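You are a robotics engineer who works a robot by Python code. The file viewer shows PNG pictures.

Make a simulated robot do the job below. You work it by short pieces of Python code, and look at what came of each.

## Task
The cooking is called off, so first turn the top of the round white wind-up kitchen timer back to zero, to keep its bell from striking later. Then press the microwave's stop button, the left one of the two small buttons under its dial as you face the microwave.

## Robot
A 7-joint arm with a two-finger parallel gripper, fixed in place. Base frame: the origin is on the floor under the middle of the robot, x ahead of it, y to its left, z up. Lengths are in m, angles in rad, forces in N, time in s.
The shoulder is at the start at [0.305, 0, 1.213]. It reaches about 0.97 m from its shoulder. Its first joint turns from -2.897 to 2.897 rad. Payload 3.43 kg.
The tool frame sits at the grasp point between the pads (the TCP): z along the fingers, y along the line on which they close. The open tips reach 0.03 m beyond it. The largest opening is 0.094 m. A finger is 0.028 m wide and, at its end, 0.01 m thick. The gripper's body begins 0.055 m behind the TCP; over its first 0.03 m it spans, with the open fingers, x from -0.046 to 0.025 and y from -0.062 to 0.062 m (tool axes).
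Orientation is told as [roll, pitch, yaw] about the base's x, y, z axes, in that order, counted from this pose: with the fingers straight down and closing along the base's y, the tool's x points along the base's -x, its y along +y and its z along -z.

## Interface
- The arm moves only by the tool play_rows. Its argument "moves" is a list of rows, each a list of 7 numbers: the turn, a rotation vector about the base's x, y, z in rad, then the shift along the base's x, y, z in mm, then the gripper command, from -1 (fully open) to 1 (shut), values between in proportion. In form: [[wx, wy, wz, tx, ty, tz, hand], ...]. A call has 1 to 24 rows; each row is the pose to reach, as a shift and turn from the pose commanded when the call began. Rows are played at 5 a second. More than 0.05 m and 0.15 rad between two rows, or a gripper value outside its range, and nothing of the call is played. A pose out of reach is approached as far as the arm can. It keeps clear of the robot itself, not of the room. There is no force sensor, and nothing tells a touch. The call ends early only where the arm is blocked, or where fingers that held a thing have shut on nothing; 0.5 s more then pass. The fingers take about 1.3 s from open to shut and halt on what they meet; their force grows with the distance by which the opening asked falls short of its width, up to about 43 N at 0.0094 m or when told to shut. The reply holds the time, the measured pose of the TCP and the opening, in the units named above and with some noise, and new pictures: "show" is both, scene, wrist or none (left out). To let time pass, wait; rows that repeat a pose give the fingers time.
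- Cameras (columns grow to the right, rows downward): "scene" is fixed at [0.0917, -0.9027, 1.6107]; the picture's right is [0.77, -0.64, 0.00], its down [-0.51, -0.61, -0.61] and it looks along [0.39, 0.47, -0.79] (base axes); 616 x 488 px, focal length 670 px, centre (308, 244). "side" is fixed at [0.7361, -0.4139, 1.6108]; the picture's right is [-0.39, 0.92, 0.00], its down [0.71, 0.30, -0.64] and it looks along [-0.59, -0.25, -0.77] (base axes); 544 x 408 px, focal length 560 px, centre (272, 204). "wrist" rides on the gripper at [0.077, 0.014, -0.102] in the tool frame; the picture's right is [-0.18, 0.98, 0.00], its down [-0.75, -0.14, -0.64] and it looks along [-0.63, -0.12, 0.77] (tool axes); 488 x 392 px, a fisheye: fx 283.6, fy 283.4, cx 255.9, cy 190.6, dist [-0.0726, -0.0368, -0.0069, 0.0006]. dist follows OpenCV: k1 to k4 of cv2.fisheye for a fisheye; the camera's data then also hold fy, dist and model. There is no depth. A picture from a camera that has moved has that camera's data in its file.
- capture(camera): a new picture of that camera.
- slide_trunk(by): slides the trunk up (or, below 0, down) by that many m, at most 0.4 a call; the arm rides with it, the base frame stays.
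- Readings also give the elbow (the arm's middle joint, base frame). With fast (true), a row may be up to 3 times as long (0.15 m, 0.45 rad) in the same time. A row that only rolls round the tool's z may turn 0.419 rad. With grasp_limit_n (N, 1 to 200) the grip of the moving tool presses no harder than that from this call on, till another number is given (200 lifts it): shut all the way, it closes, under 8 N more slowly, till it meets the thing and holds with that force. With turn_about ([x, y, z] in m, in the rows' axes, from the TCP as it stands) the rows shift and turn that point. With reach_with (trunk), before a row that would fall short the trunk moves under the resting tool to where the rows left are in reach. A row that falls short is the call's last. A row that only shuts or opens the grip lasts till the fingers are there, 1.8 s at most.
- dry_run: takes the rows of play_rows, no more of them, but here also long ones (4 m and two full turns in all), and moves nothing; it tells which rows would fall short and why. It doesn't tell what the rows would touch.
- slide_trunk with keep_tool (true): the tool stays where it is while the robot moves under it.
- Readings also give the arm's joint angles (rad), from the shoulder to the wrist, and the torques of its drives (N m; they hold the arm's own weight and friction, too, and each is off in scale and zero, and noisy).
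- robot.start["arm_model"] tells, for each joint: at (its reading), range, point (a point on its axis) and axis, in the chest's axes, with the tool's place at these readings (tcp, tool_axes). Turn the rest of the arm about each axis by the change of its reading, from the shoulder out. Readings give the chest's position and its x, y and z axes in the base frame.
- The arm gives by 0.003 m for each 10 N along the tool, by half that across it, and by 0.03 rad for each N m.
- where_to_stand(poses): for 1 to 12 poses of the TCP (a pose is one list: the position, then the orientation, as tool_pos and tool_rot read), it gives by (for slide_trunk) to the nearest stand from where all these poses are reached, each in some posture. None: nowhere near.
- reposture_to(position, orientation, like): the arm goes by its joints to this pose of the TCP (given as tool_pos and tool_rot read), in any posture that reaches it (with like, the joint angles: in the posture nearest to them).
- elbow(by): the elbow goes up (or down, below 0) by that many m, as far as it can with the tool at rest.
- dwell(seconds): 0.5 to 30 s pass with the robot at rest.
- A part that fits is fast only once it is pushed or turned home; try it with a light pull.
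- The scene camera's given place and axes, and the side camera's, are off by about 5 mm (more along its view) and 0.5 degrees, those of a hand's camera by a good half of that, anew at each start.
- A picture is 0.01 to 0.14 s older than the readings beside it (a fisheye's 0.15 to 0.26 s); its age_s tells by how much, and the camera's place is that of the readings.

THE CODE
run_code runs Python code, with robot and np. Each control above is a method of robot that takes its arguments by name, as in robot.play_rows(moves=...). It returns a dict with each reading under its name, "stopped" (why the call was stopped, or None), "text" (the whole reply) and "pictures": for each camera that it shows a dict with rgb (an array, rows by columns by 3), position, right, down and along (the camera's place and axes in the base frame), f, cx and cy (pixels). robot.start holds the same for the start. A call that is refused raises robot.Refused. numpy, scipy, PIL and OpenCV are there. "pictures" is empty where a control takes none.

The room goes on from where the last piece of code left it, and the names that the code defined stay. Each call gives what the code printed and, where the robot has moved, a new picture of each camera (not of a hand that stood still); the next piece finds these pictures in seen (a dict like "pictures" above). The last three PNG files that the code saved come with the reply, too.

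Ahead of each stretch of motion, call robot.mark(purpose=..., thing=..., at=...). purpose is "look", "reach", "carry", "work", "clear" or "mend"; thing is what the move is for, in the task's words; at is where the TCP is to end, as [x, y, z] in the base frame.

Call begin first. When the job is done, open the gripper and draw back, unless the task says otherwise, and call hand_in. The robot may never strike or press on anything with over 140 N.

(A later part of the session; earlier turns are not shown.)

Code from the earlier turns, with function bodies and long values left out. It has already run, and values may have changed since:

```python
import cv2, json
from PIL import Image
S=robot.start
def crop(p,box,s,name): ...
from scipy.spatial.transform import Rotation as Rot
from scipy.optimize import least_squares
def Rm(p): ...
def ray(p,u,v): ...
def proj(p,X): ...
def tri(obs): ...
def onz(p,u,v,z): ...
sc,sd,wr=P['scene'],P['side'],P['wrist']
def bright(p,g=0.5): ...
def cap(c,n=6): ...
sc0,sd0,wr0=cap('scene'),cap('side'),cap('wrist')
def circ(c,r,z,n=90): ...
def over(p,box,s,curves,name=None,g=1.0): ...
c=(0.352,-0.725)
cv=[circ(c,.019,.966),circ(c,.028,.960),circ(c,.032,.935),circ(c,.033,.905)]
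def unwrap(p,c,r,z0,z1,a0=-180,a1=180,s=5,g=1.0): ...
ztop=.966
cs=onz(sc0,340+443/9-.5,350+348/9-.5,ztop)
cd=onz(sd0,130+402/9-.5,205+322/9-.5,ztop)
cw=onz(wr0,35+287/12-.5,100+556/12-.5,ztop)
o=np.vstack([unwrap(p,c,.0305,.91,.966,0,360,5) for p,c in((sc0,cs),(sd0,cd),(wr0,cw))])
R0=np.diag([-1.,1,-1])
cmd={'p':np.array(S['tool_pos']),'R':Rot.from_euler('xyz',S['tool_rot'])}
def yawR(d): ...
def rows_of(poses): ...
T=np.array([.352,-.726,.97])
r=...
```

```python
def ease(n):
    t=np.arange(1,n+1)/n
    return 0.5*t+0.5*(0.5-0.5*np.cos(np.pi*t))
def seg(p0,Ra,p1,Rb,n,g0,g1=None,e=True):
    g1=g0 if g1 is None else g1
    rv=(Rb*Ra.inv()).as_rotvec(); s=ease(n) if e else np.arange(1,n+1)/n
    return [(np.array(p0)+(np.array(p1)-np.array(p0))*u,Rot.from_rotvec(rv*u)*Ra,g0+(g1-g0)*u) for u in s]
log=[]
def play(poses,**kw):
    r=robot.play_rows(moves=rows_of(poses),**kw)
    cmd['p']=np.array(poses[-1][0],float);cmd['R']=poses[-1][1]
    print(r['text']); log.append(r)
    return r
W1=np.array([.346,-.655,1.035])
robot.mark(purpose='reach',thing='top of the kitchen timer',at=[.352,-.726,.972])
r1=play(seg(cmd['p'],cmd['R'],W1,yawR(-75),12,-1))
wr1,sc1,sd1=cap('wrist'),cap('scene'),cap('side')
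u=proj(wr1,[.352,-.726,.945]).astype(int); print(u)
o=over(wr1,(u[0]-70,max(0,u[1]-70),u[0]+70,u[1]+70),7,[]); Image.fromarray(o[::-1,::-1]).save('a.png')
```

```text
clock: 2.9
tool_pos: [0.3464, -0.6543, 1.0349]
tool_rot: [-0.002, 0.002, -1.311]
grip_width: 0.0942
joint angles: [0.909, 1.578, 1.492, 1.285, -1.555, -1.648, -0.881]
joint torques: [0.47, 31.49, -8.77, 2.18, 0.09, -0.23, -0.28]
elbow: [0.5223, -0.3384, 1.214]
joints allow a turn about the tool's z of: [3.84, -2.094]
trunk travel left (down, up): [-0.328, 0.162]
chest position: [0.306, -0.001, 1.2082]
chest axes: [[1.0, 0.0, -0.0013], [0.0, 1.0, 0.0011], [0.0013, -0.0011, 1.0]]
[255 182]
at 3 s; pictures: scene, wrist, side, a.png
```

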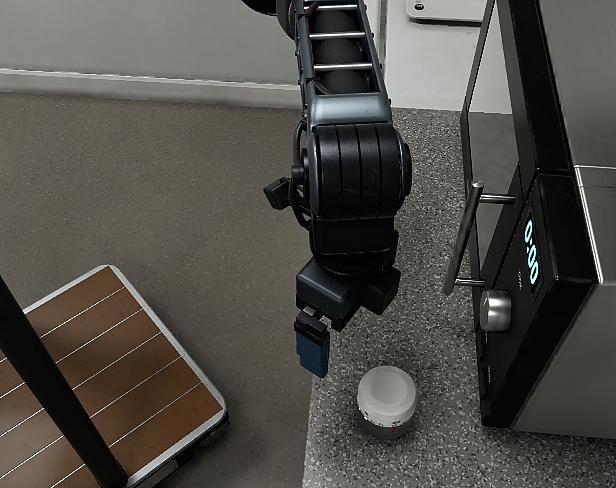

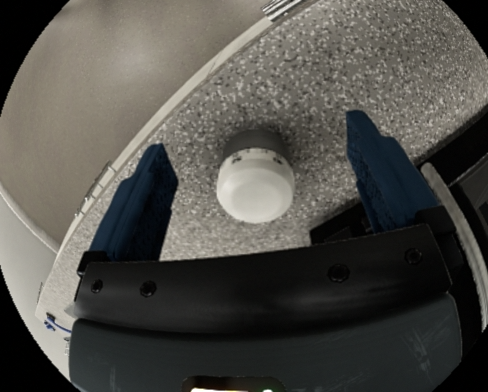

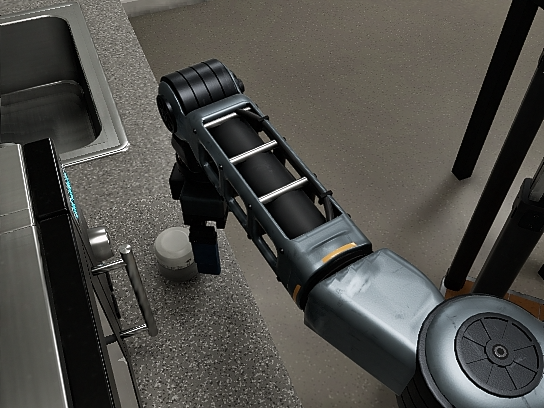

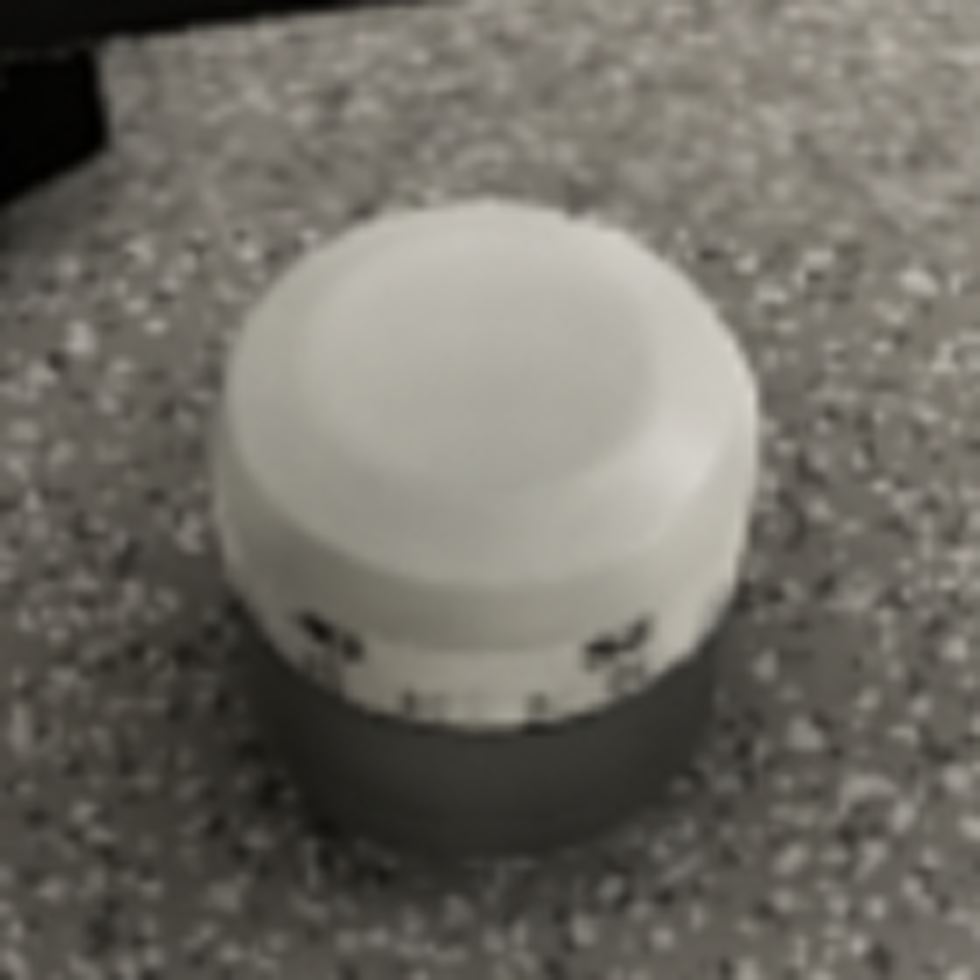

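```python
wr1=cap('wrist',20);sc1=cap('scene',10);sd1=cap('side',10)
def back(u0,x,y,s=7,h=70): return u0[0]-h+(2*h*s-x)/s-.5, u0[1]-h+(2*h*s-y)/s-.5
uu=back(u,478,360)
print(tri([(wr1,*uu),(wr0,35+287/12-.5,100+556/12-.5)]))
print(tri([(wr1,*uu),(sc,340+443/9-.5,350+348/9-.5),(sd,130+402/9-.5,205+322/9-.5)]))
cw1=onz(wr1,*uu,.966);print(cw1)
o=np.vstack([unwrap(p,c,.0305,.92,.960,-30,330,5) for p,c in((sc1,cs),(sd1,cd),(wr1,cw1))]); Image.fromarray(o).save('a.png')
def nn(p,box,s,flip=False):
    x0,y0,x1,y1=box; o=cv2.resize(np.clip(p['rgb'][y0:y1,x0:x1],0,255).astype(np.uint8),None,fx=s,fy=s,interpolation=cv2.INTER_NEAREST)
    return o[::-1,::-1] if flip else o
Image.fromarray(np.vstack([nn(sc0,(352,398,422,436),18),nn(sc1,(352,398,422,436),18)])).save('b.png')
Image.fromarray(np.vstack([nn(sd0,(145,248,215,276),18),nn(sd1,(145,248,215,276),18),nn(wr1,(222,144,292,172),18,True)])).save('c.png')
```

```text
(array([ 0.3516, -0.7312,  0.9637]), [array([-1.4,  2.1]), array([ 1. , -0.1])])
(array([ 0.3535, -0.7247,  0.9663]), [array([ 1.5, -1.7]), array([2.7, 0.8]), array([ 1.7, -1.5])])
[ 0.35242973 -0.72687737  0.966     ]
at 3 s; pictures: a.png, b.png, c.png
```

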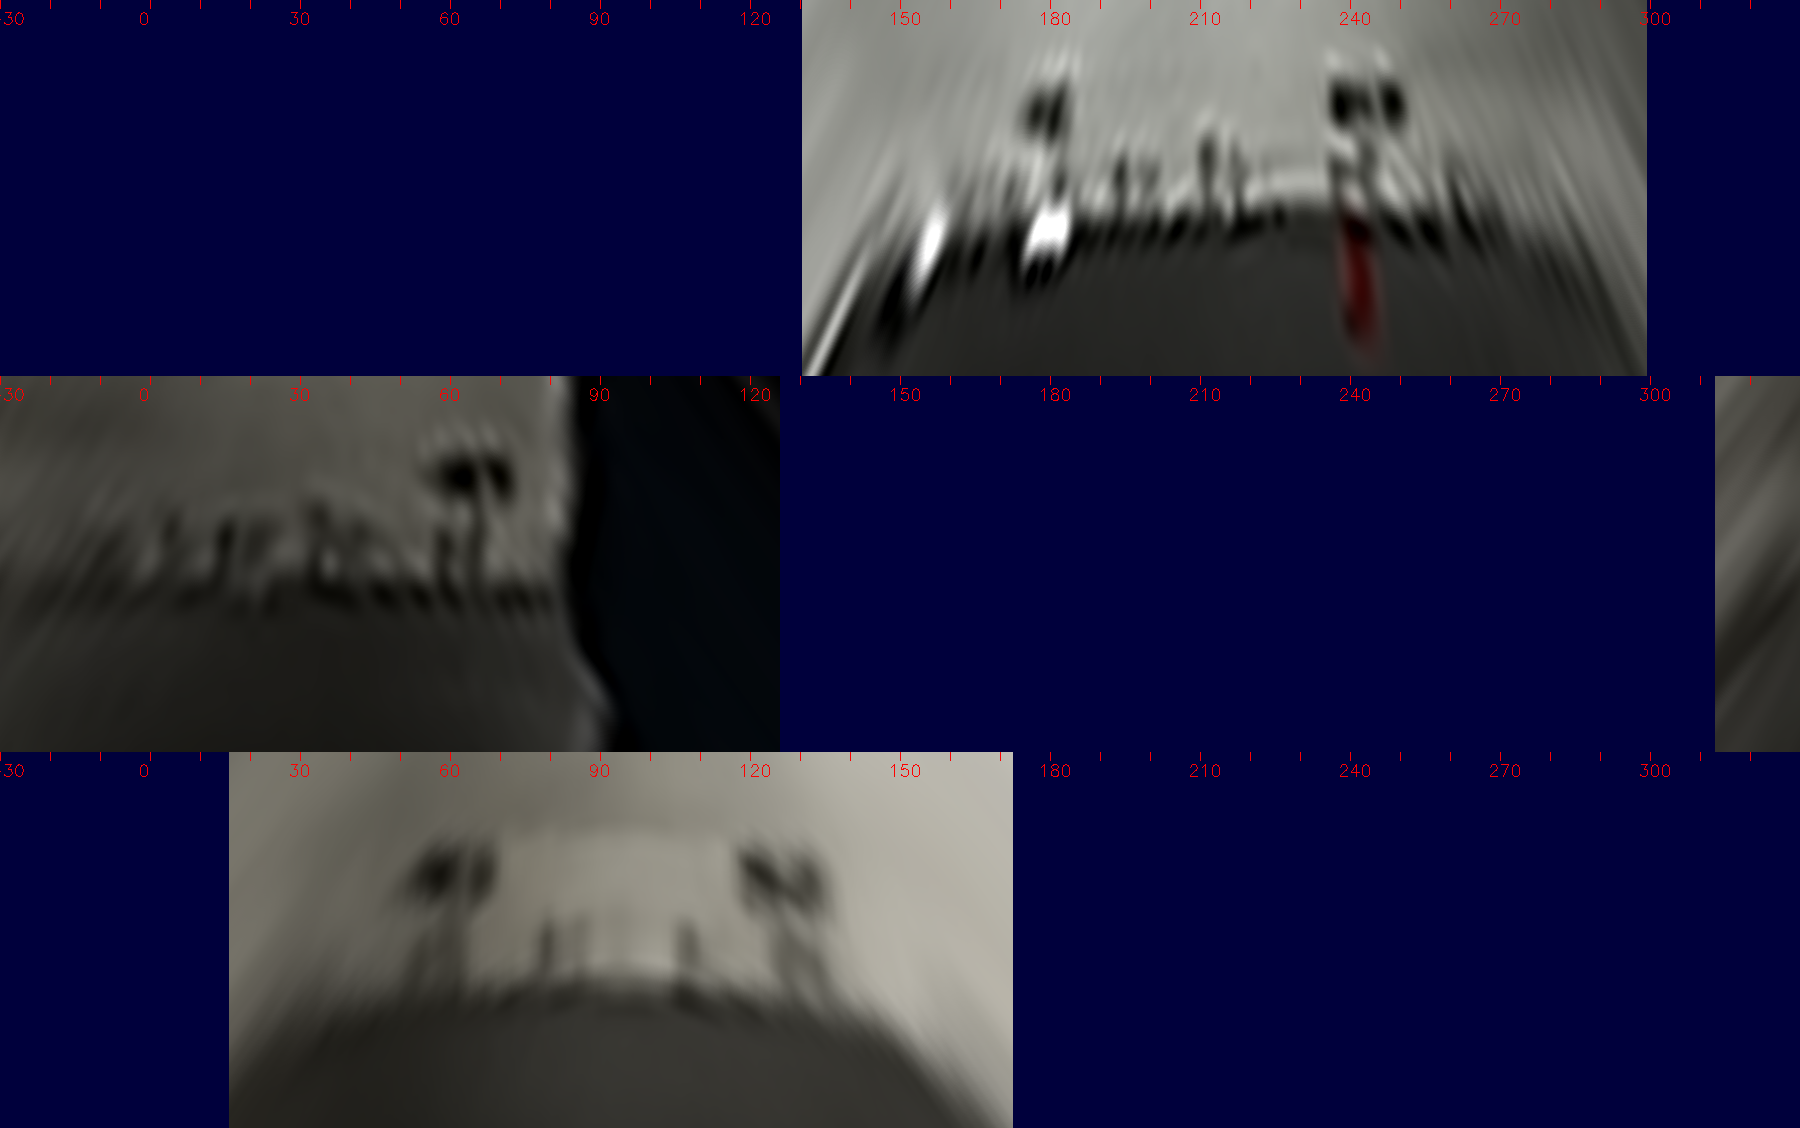

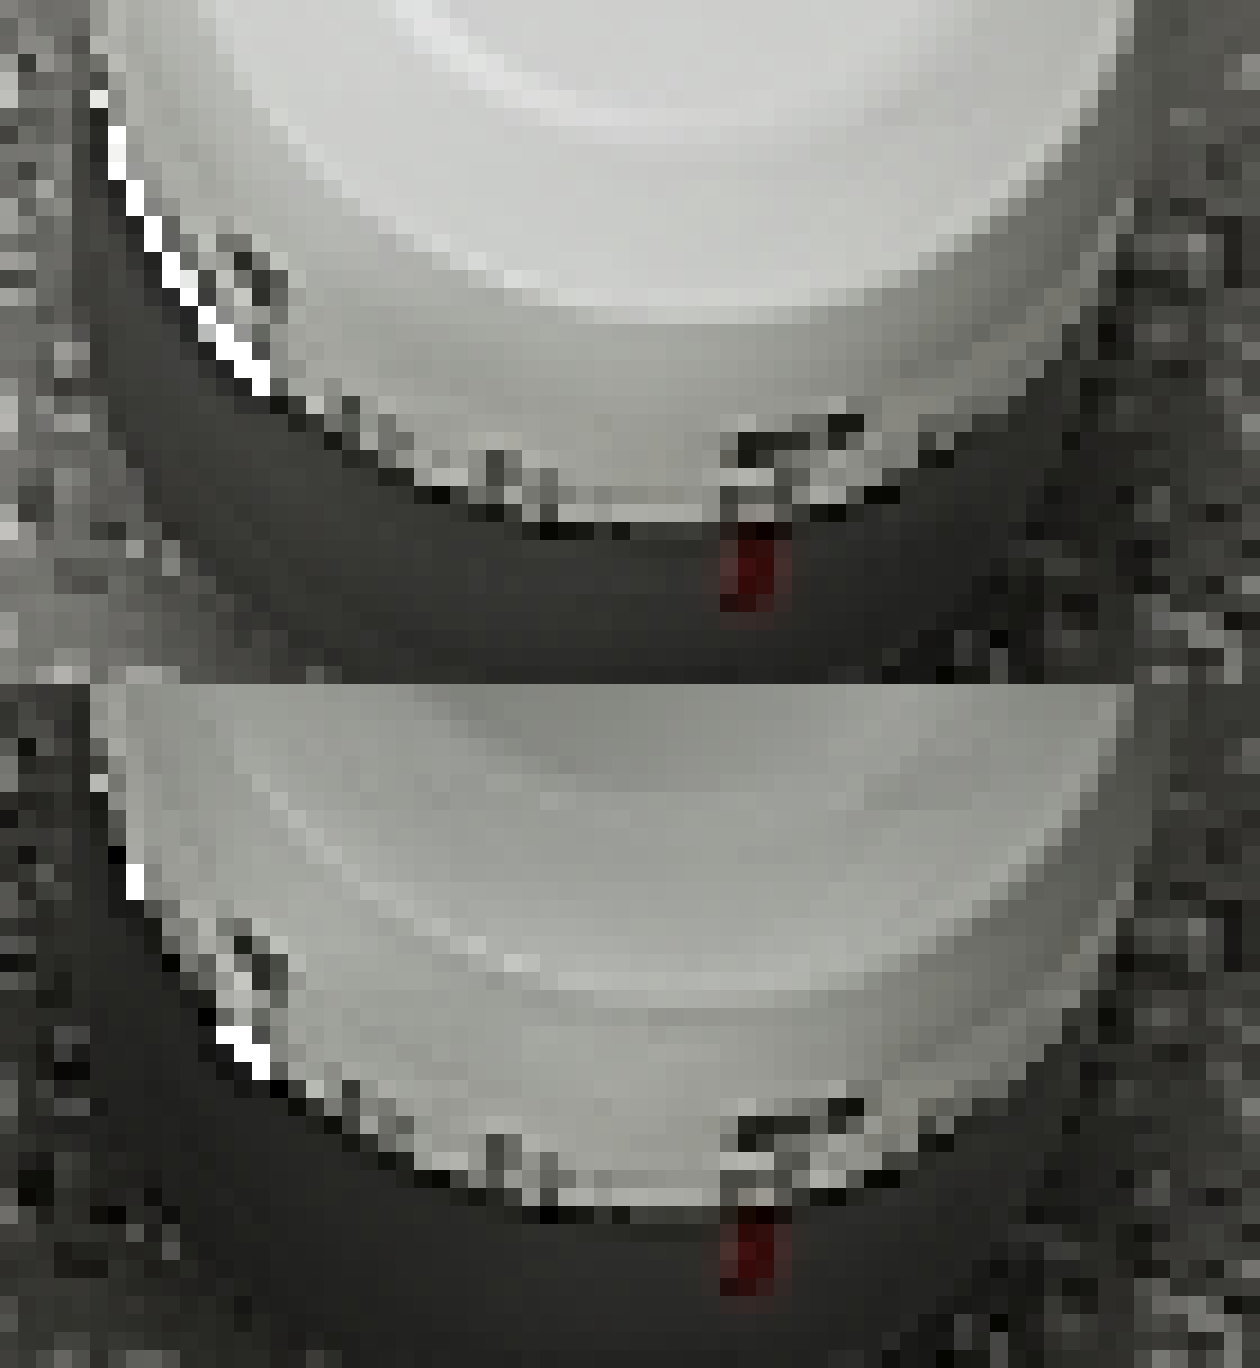

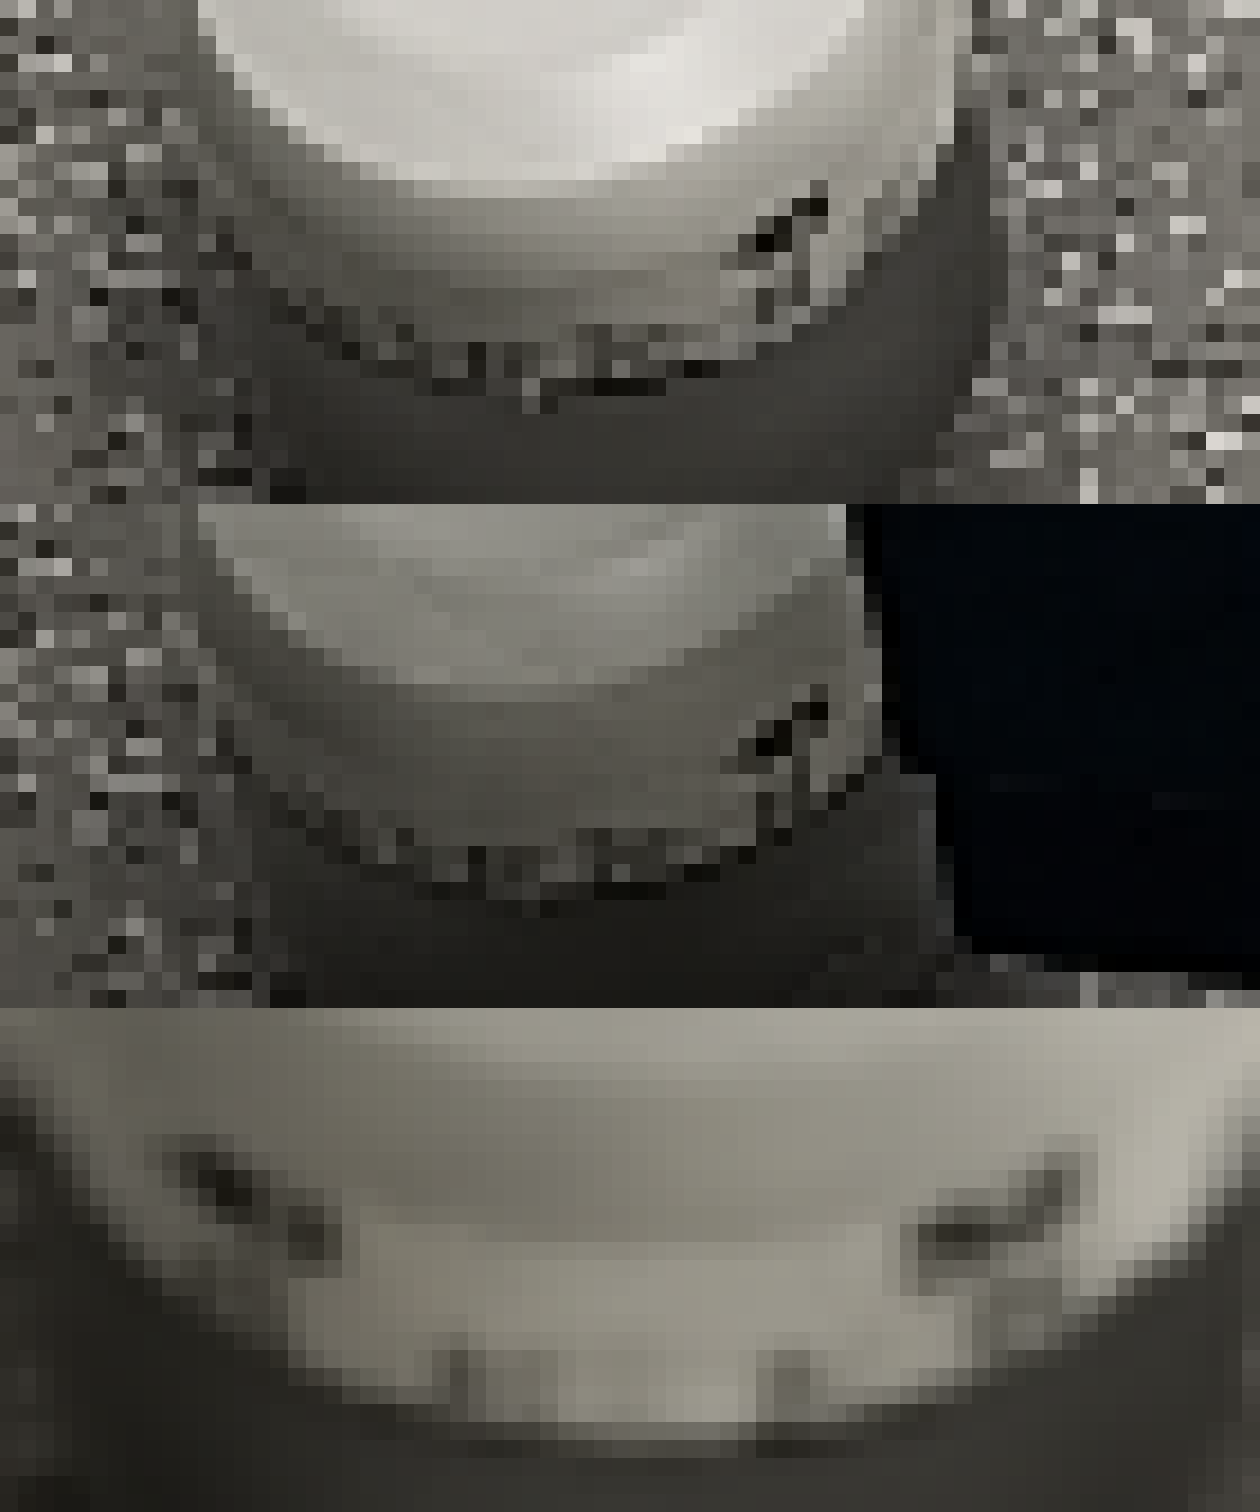

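```python
r=robot.dwell(seconds=12); print(r['clock'],r['tool_pos'],r['tool_rot'])
wr2=cap('wrist',20);sc2=cap('scene',10);sd2=cap('side',10)
Image.fromarray(np.vstack([nn(sc1,(352,398,422,436),18),nn(sc2,(352,398,422,436),18)])).save('a.png')
Image.fromarray(np.vstack([nn(sd1,(145,248,215,276),18),nn(sd2,(145,248,215,276),18)])).save('b.png')
Image.fromarray(np.vstack([nn(wr1,(222,144,292,172),18,True),nn(wr2,(222,144,292,172),18,True)])).save('c.png')
```

```text
14.9 [0.3462, -0.6542, 1.0348] [-0.002, -0.001, -1.312]
at 15 s; pictures: scene, wrist, side, a.png, b.png, c.png
```

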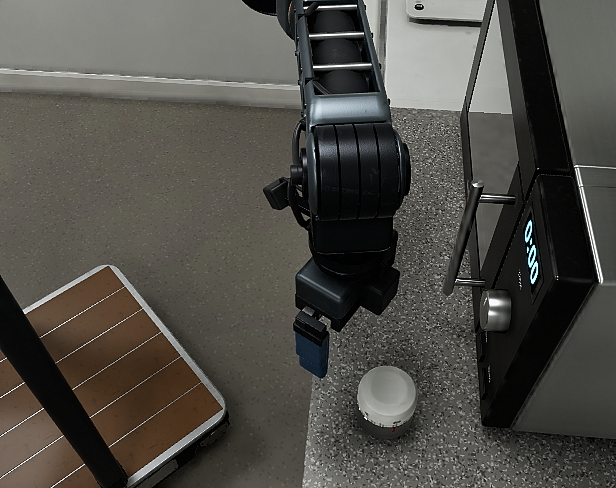

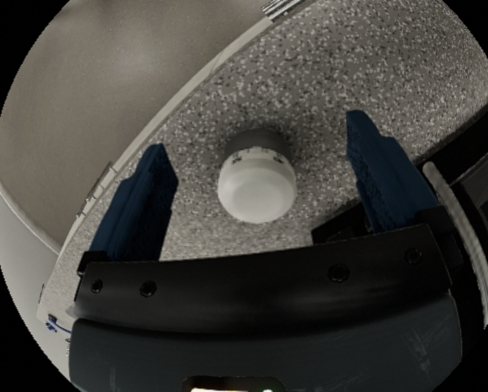

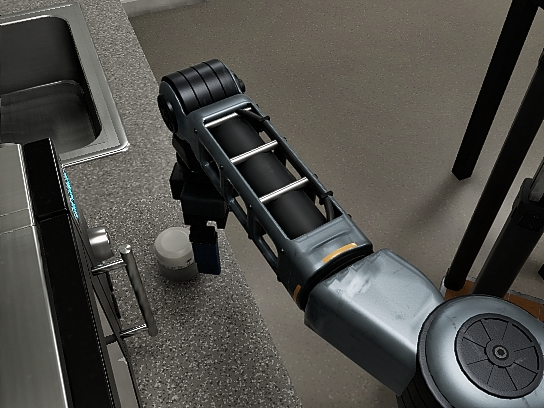

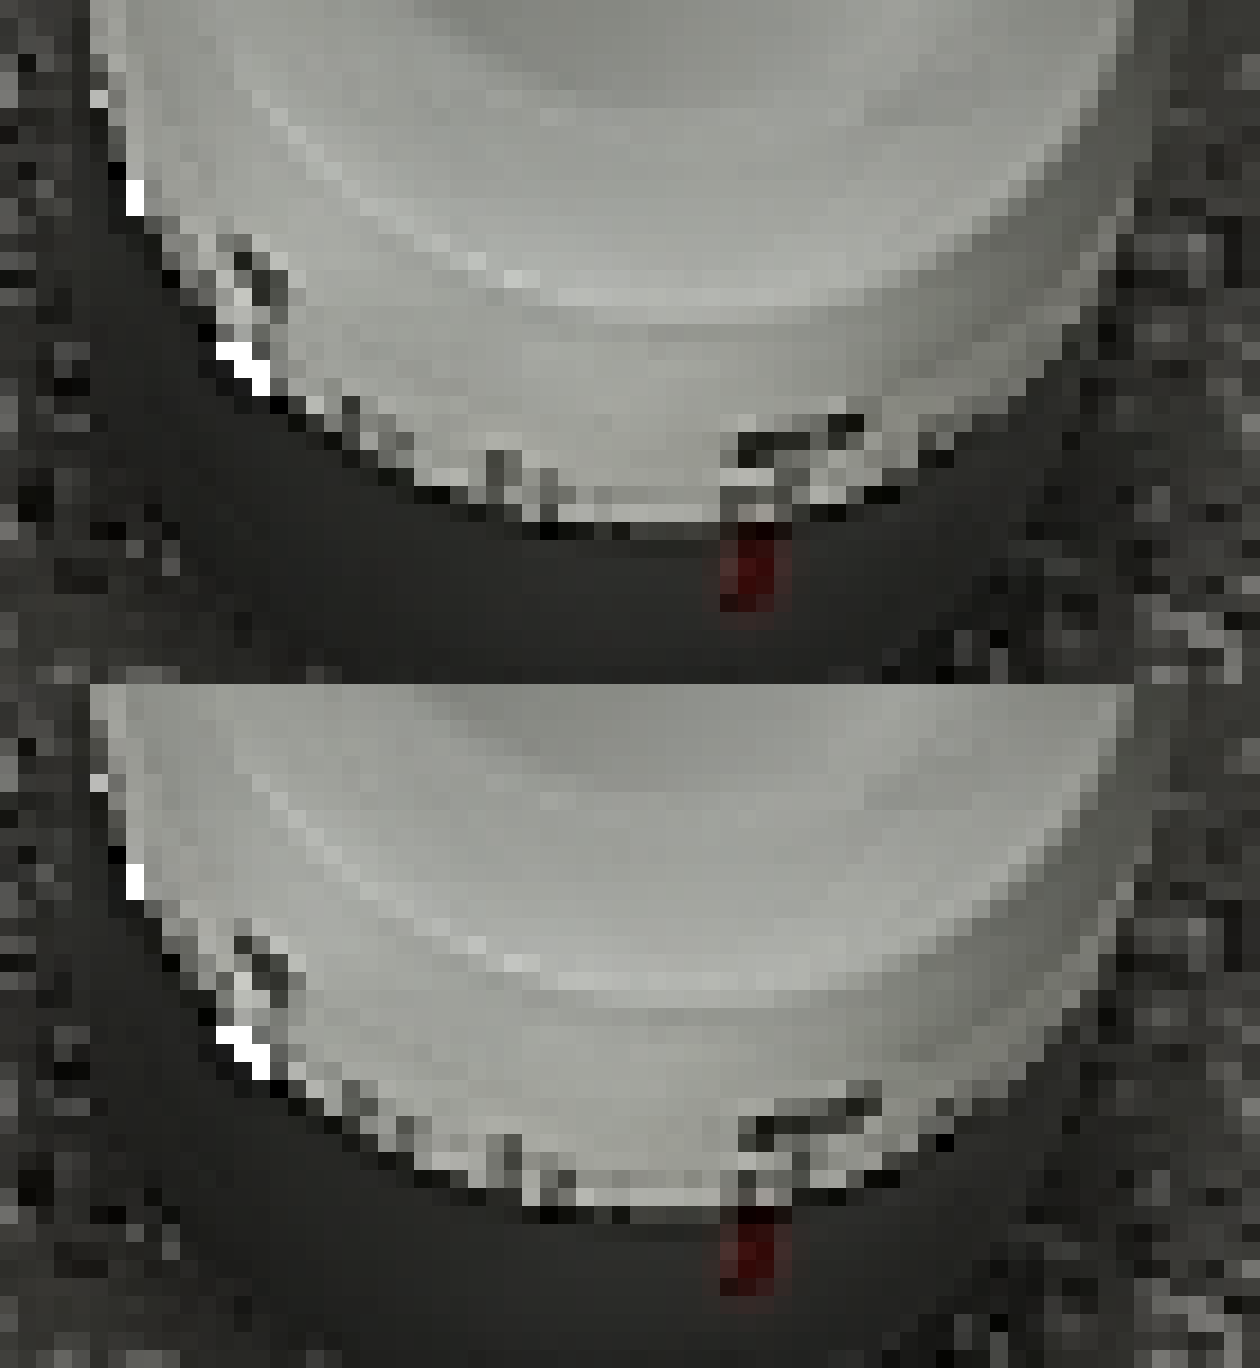

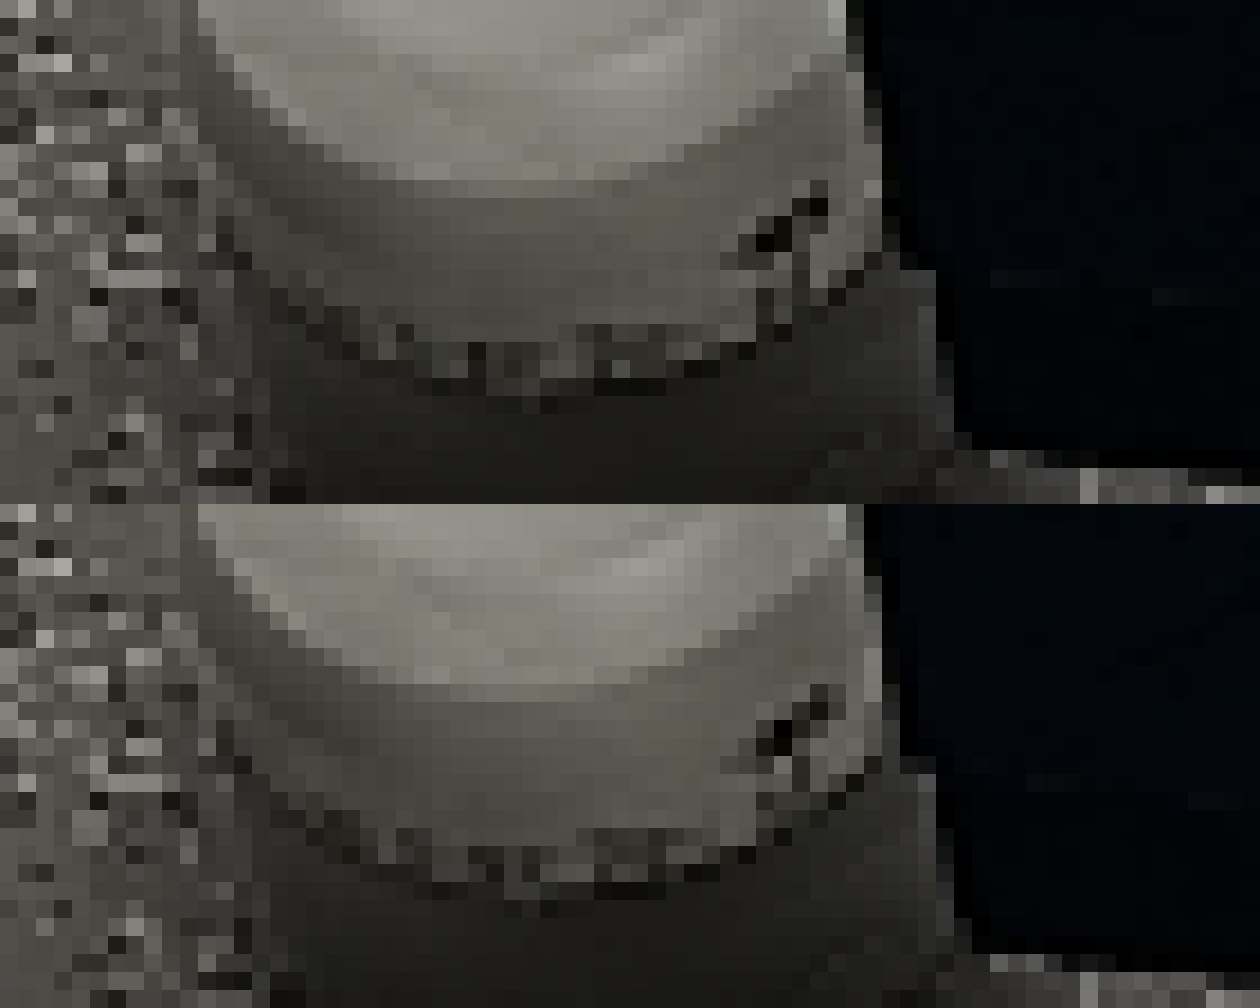

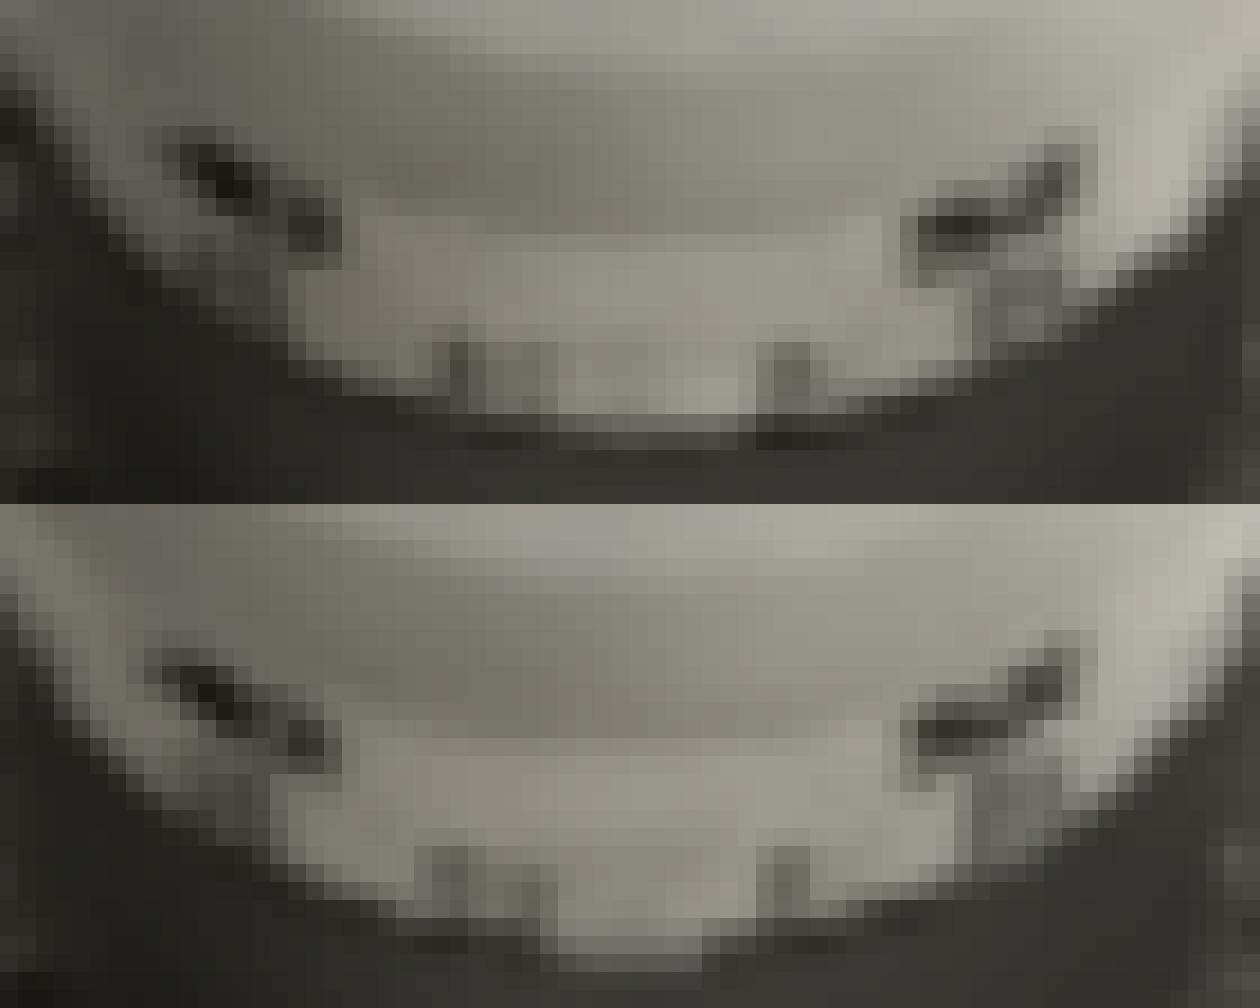

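```python
def gray(p): return p['rgb'].mean(-1).astype(np.float32)
def rect(p,z,x0=.15,x1=.65,y0=-.95,y1=-.35,res=.001):
    X,Y=np.meshgrid(np.arange(x0,x1,res),np.arange(y0,y1,res)); Q=np.stack([X,Y,np.full_like(X,z)],-1)
    uv=proj(p,Q).astype(np.float32); return cv2.remap(gray(p),uv[...,0],uv[...,1],cv2.INTER_CUBIC),Q
zc=.91
ims=[rect(p,zc)[0] for p in (sc0,sd0,wr0,wr2)]
Image.fromarray(np.clip(np.hstack(ims),0,255).astype(np.uint8)).save('a.png')
def toolpose(r): return np.array(r['tool_pos']), Rot.from_euler('xyz',r['tool_rot']).as_matrix()@R0
r2=r
def tips(r,w=None):
    p,R=toolpose(r); w=r['grip_width']/2 if w is None else w
    return np.array([p+R@[sx*.014,sy*(w+t),.03] for sx in(-1,1) for sy in (-1,1) for t in (0,.01)])
over(wr2,(100,80,420,260),5,[t for t in tips(r2)],'b.png',.6)
o1=over(sc0,(120,60,240,170),7,[t for t in tips(S)],None,.6);o2=over(sd0,(340,130,420,240),7,[t for t in tips(S)],None,.6)
Image.fromarray(np.hstack([o1,o2])).save('c.png')
print(wr1['position'],wr1['along'],wr2['position'],wr2['along'])
```

```text
[ 0.3414 -0.5758  1.1353] [ 0.0455 -0.6399 -0.7671] [ 0.341  -0.5759  1.1362] [ 0.0471 -0.6426 -0.7649]
at 15 s; pictures: a.png, b.png, c.png
```

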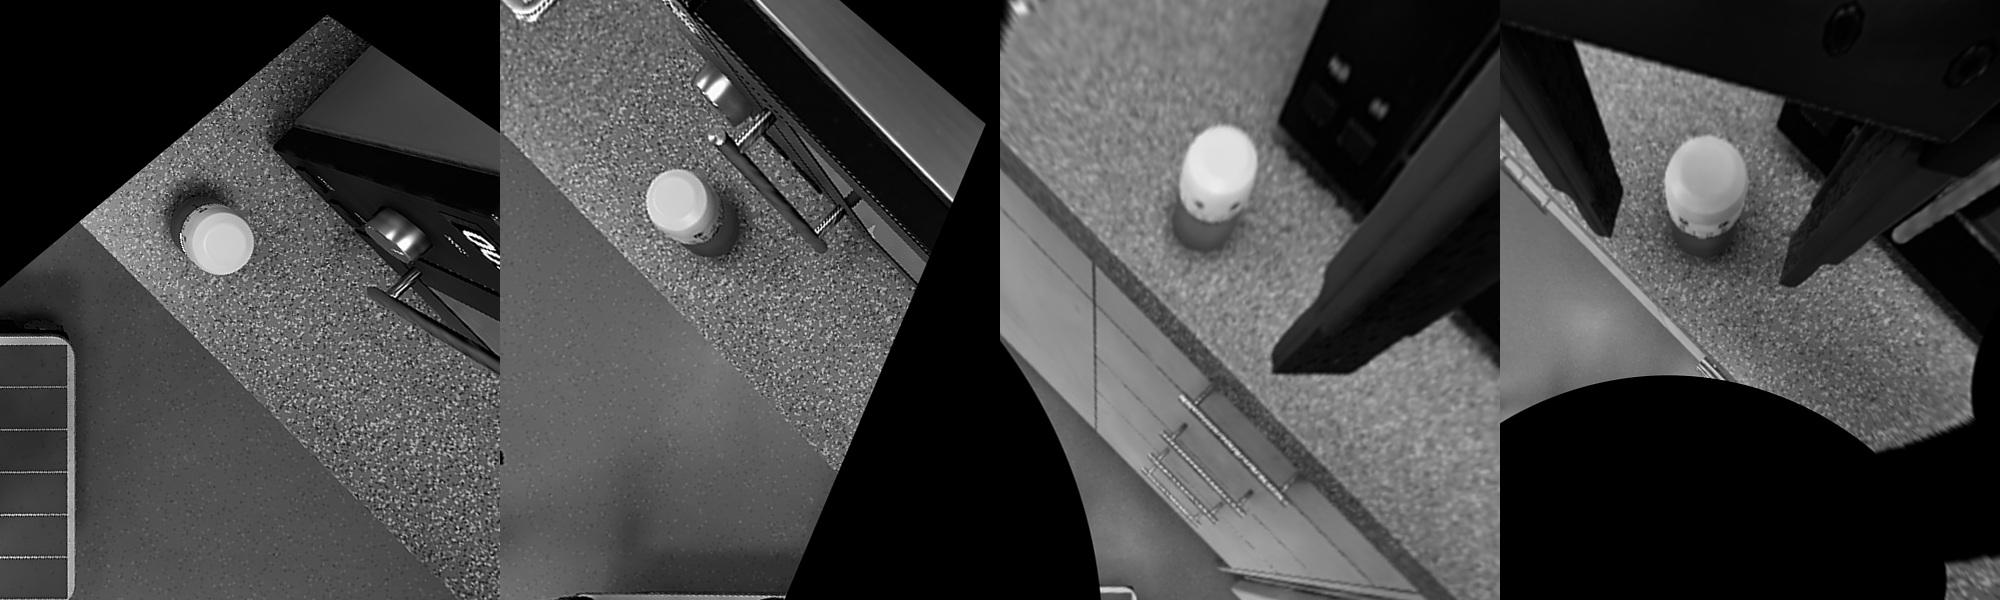

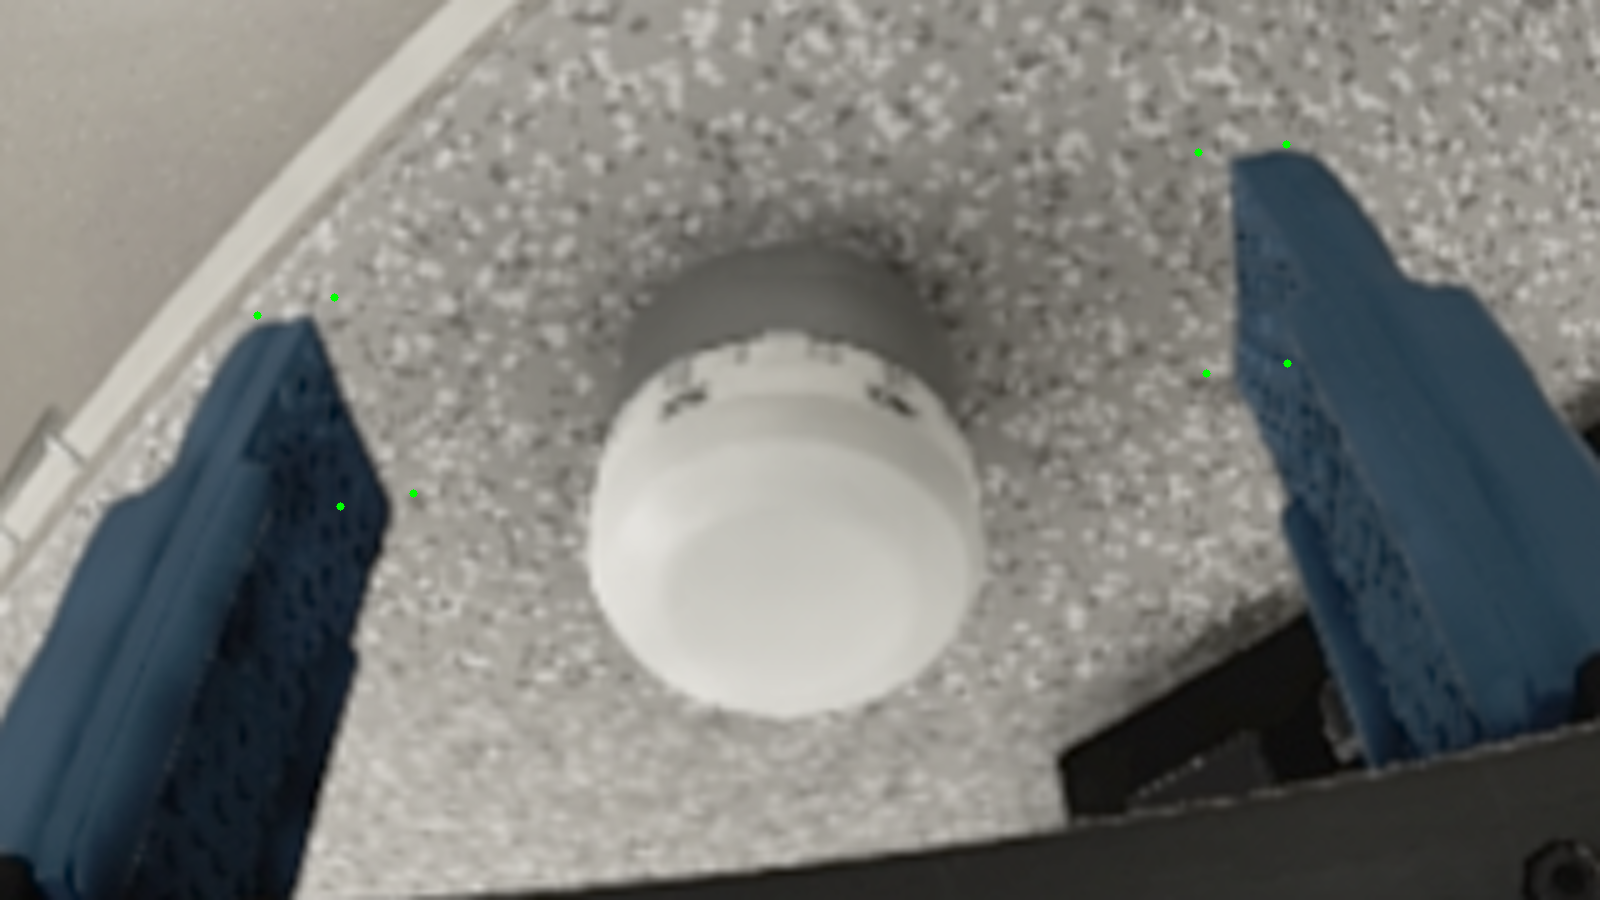

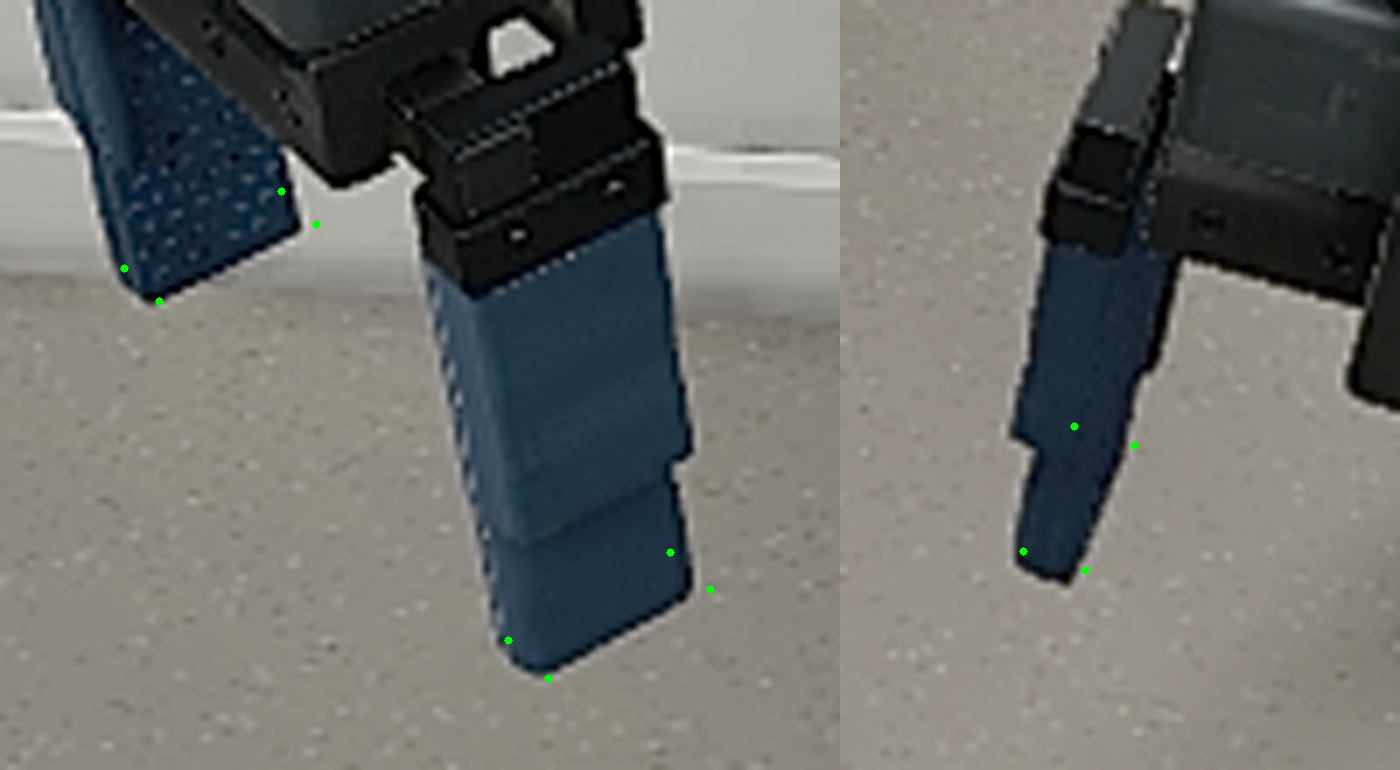

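```python
def hp(im,s=1.0): return cv2.GaussianBlur(im,(0,0),s)-cv2.GaussianBlur(im,(0,0),5)
grid=[(x,y) for x in np.arange(.2,.64,.025) for y in np.arange(-.9,-.36,.025)]
def patch(p,c,h,z=.91,s=1.0):
    a=np.arange(-h-12,h+13)*.001; X,Y=np.meshgrid(c[0]+a,c[1]+a); Q=np.stack([X,Y,np.full_like(X,z)],-1)
    uv=proj(p,Q).astype(np.float32); H,W=p['rgb'].shape[:2]
    i=uv[12:-12,12:-12]
    ok=(i[...,0].min()>0)&(i[...,1].min()>0)&(i[...,0].max()<W-1)&(i[...,1].max()<H-1)
    return hp(cv2.remap(gray(p),uv[...,0],uv[...,1],cv2.INTER_CUBIC,borderMode=cv2.BORDER_REPLICATE),s)[12:-12,12:-12],ok
def match(ref,p,z=.91,s=1.0,th=.55,h=12,m=14):
    out={}
    for i,c in enumerate(grid):
        a,ok=patch(ref,c,h,z,s)
        if not ok or a.std()<3: continue
        b,_=patch(p,c,h+m,z,s)
        M=cv2.matchTemplate(b,a,cv2.TM_CCOEFF_NORMED); y,x=np.unravel_index(M.argmax(),M.shape)
        if M.max()<th or min(x,y)==0 or max(x,y)==2*m: continue
        M2=M.copy();M2[max(0,y-3):y+4,max(0,x-3):x+4]=-1
        if M2.max()>M.max()-.17: continue
        dx=.5*(M[y,x-1]-M[y,x+1])/(M[y,x-1]-2*M[y,x]+M[y,x+1]);dy=.5*(M[y-1,x]-M[y+1,x])/(M[y-1,x]-2*M[y,x]+M[y+1,x])
        out[i]=(proj(ref,[*c,z]),proj(p,[c[0]+(x+dx-m)*.001,c[1]+(y+dy-m)*.001,z]))
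    return out
views={'sc':sc0,'sd':sd0,'w0':wr0,'w1':wr1,'w2':wr2}
reads={'w0':S,'w1':r1,'w2':r2}
MM={k:match(sc0,v,s=1.5 if k=='w0' else 1.0) for k,v in views.items() if k!='sc'}
print({k:len(v) for k,v in MM.items()})
pts={ # named points
 'top':{'sc':(340+443/9-.5,350+348/9-.5),'sd':(130+402/9-.5,205+322/9-.5),'w0':(35+287/12-.5,100+556/12-.5),'w1':uu},
 'htop':{'sc':(430+191/4-.5,160+96/4-.5),'sd':(10+578/5-.5,130+594/5-.5)},
 'hbot':{'sc':(430+68/4-.5,160+532/4-.5),'sd':(10+715/5-.5,130+1015/5-.5)},
}
# fingertip corners: (view, reading, sx, sy, thickness offset, uv)
FT=[('w2',r2,1,1,0,(100+1231/5-.5,80+158/5-.5)),('w2',r2,-1,1,0,(100+1236/5-.5,80+378/5-.5)),
    ('w2',r2,1,-1,0,(100+311/5-.5,80+316/5-.5)),('w2',r2,-1,-1,0,(100+391/5-.5,80+508/5-.5)),
    ('sc',S,1,1,0,(120+155/7-.5,60+304/7-.5)),('sc',S,-1,1,0,(120+301/7-.5,60+230/7-.5)),
    ('sc',S,1,-1,.01,(120+542/7-.5,60+680/7-.5)),('sc',S,-1,-1,.01,(120+697/7-.5,60+596/7-.5)),
    ('sd',S,-1,-1,0,(340+(1073-840)/7-.5,130+585/7-.5)),('sd',S,-1,-1,.01,(340+(1013-840)/7-.5,130+566/7-.5))]
def adj(p,dp,dr):
    q=dict(p); Q=Rot.from_rotvec(dr).as_matrix()
    q['position']=np.array(p['position'])+dp
    for k in('right','down','along'): q[k]=Q@np.array(p[k])
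    return q
def adjw(p,r,x,e=np.zeros(6)):
    t,R=toolpose(r); q=adj(p,R@x[:3],R@x[3:6])
    return adj(q,e[:3]+np.cross(e[3:],q['position']-t),e[3:])
def unpack(x):
    wk=list(reads); V={'sc':adj(sc0,x[0:3],x[3:6]),'sd':adj(sd0,x[6:9],x[9:12])}
    for i,k in enumerate(wk): V[k]=adjw(views[k],reads[k],x[12:18],x[20+6*i:26+6*i])
    o=20+6*len(wk); PX={k:x[o+3*i:o+3*i+3] for i,k in enumerate(pts)}
    return V,PX
def onz_v(p,uv,z):
    d=np.c_[(uv[:,0]-p['cx'])/p['f'],(uv[:,1]-p['cy'])/p['f'],np.ones(len(uv))]@Rm(p)
    return p['position']+d*((z-p['position'][2])/d[:,2])[:,None]
def res(x,verb=False):
    V,PX=unpack(x); z=x[18]; hw=x[19]; out=[]
    for k,m in MM.items():
        if not m: continue
        a=np.array([v[0] for v in m.values()]); b=np.array([v[1] for v in m.values()])
        e=(proj(V[k],onz_v(V['sc'],a,z))-b).ravel(); out.append(e/.4)
        if verb: print(k,np.median(abs(e)).round(2),abs(e).max().round(1))
    for n,o in pts.items():
        for k,uv in o.items():
            e=proj(V[k],PX[n])-uv; out.append(e/.6)
            if verb: print(n,k,e.round(1))
    wk=list(reads)
    for k,r,sx,sy,t,uv in FT:
        p,R=toolpose(r); i=[j for j,kk in enumerate(wk) if reads[kk] is r][0]; ee=x[20+6*i:26+6*i]
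        X=p+ee[:3]+Rot.from_rotvec(ee[3:]).as_matrix()@R@[sx*hw,sy*(r['grip_width']/2+t),.03]
        e=proj(V[k],X)-uv; out.append(e/.6)
        if verb: print('ft',k,e.round(1))
    sig=[.006]*3+[.008]*3+[.006]*3+[.008]*3+[.005]*3+[.005]*3
    out.append(x[:18]/sig); out.append([(hw-.0135)/.001])
    out.append(x[20:20+6*len(reads)]/(([.0005]*3+[.002]*3)*len(reads)))
    return np.concatenate(out)
def BA(verb=True):
    x0=np.r_[np.zeros(18),.91,.0135,np.zeros(6*len(reads)),np.concatenate([tri([(views[k],*uv) for k,uv in o.items()])[0] for o in pts.values()])]
    s=least_squares(res,x0,loss='soft_l1',x_scale=.001,f_scale=1.5); res(s.x,verb); return s.x
xb=BA(); np.set_printoptions(suppress=True,precision=4); print(xb[:18].reshape(3,6),xb[18:20],xb[20:38].reshape(-1,6)); V,PX=unpack(xb); print(PX)
```

```text
{'sd': 61, 'w0': 82, 'w1': 66, 'w2': 60}
sd 0.04 0.3
w0 0.1 8.0
w1 0.06 11.1
w2 0.05 0.4
top sc [-0.2  0.2]
top sd [0.2 0.5]
top w0 [0.3 2.2]
top w1 [-0.3  0.1]
htop sc [-0. -0.]
htop sd [-0.  0.]
hbot sc [0.4 0. ]
hbot sd [ 0.4 -0.1]
ft w2 [-1.4  0.4]
ft w2 [-1.2  0.2]
ft w2 [ 0.8 -0.3]
ft w2 [ 1.  -0.1]
ft sc [-0.5 -0.3]
ft sc [ 0.1 -0.1]
ft sc [-0.3 -0.3]
ft sc [-0.3 -0.3]
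ft sd [ 0.2 -0. ]
ft sd [-0.2 -0.1]
[[ 0.0029 -0.0018 -0.0071  0.0071 -0.0021  0.0018]
 [-0.0049 -0.0042 -0.0039  0.0019  0.0028 -0.0083]
 [-0.0029 -0.0009  0.0078 -0.0022 -0.0028  0.0029]] [0.9089 0.0132] [[-0.     -0.0005 -0.     -0.0006  0.0013 -0.0011]
 [ 0.0001  0.0003  0.0011 -0.0023 -0.002   0.0057]
 [-0.0001  0.0001 -0.0008  0.0006  0.0007 -0.0019]]
{'top': array([ 0.3521, -0.7215,  0.9695]), 'htop': array([ 0.4855, -0.6774,  1.1483]), 'hbot': array([ 0.4859, -0.6783,  0.9679])}
at 15 s; pictures: none, as the robot has not moved
```

```python
c=PX['top'][:2]
cv=[circ(c,.0185,.9695,60),circ(c,.028,.963,60),circ(c,.031,.9405,60),circ(c,.0315,.912,60)]
over(V['sc'],(340,350,440,450),9,cv,'a.png',.7);over(V['sd'],(130,205,230,305),9,cv,'b.png',.7);over(V['w2'],(200,115,315,235),8,cv,'c.png',.7);
```

```text
at 15 s; pictures: a.png, b.png, c.png
```

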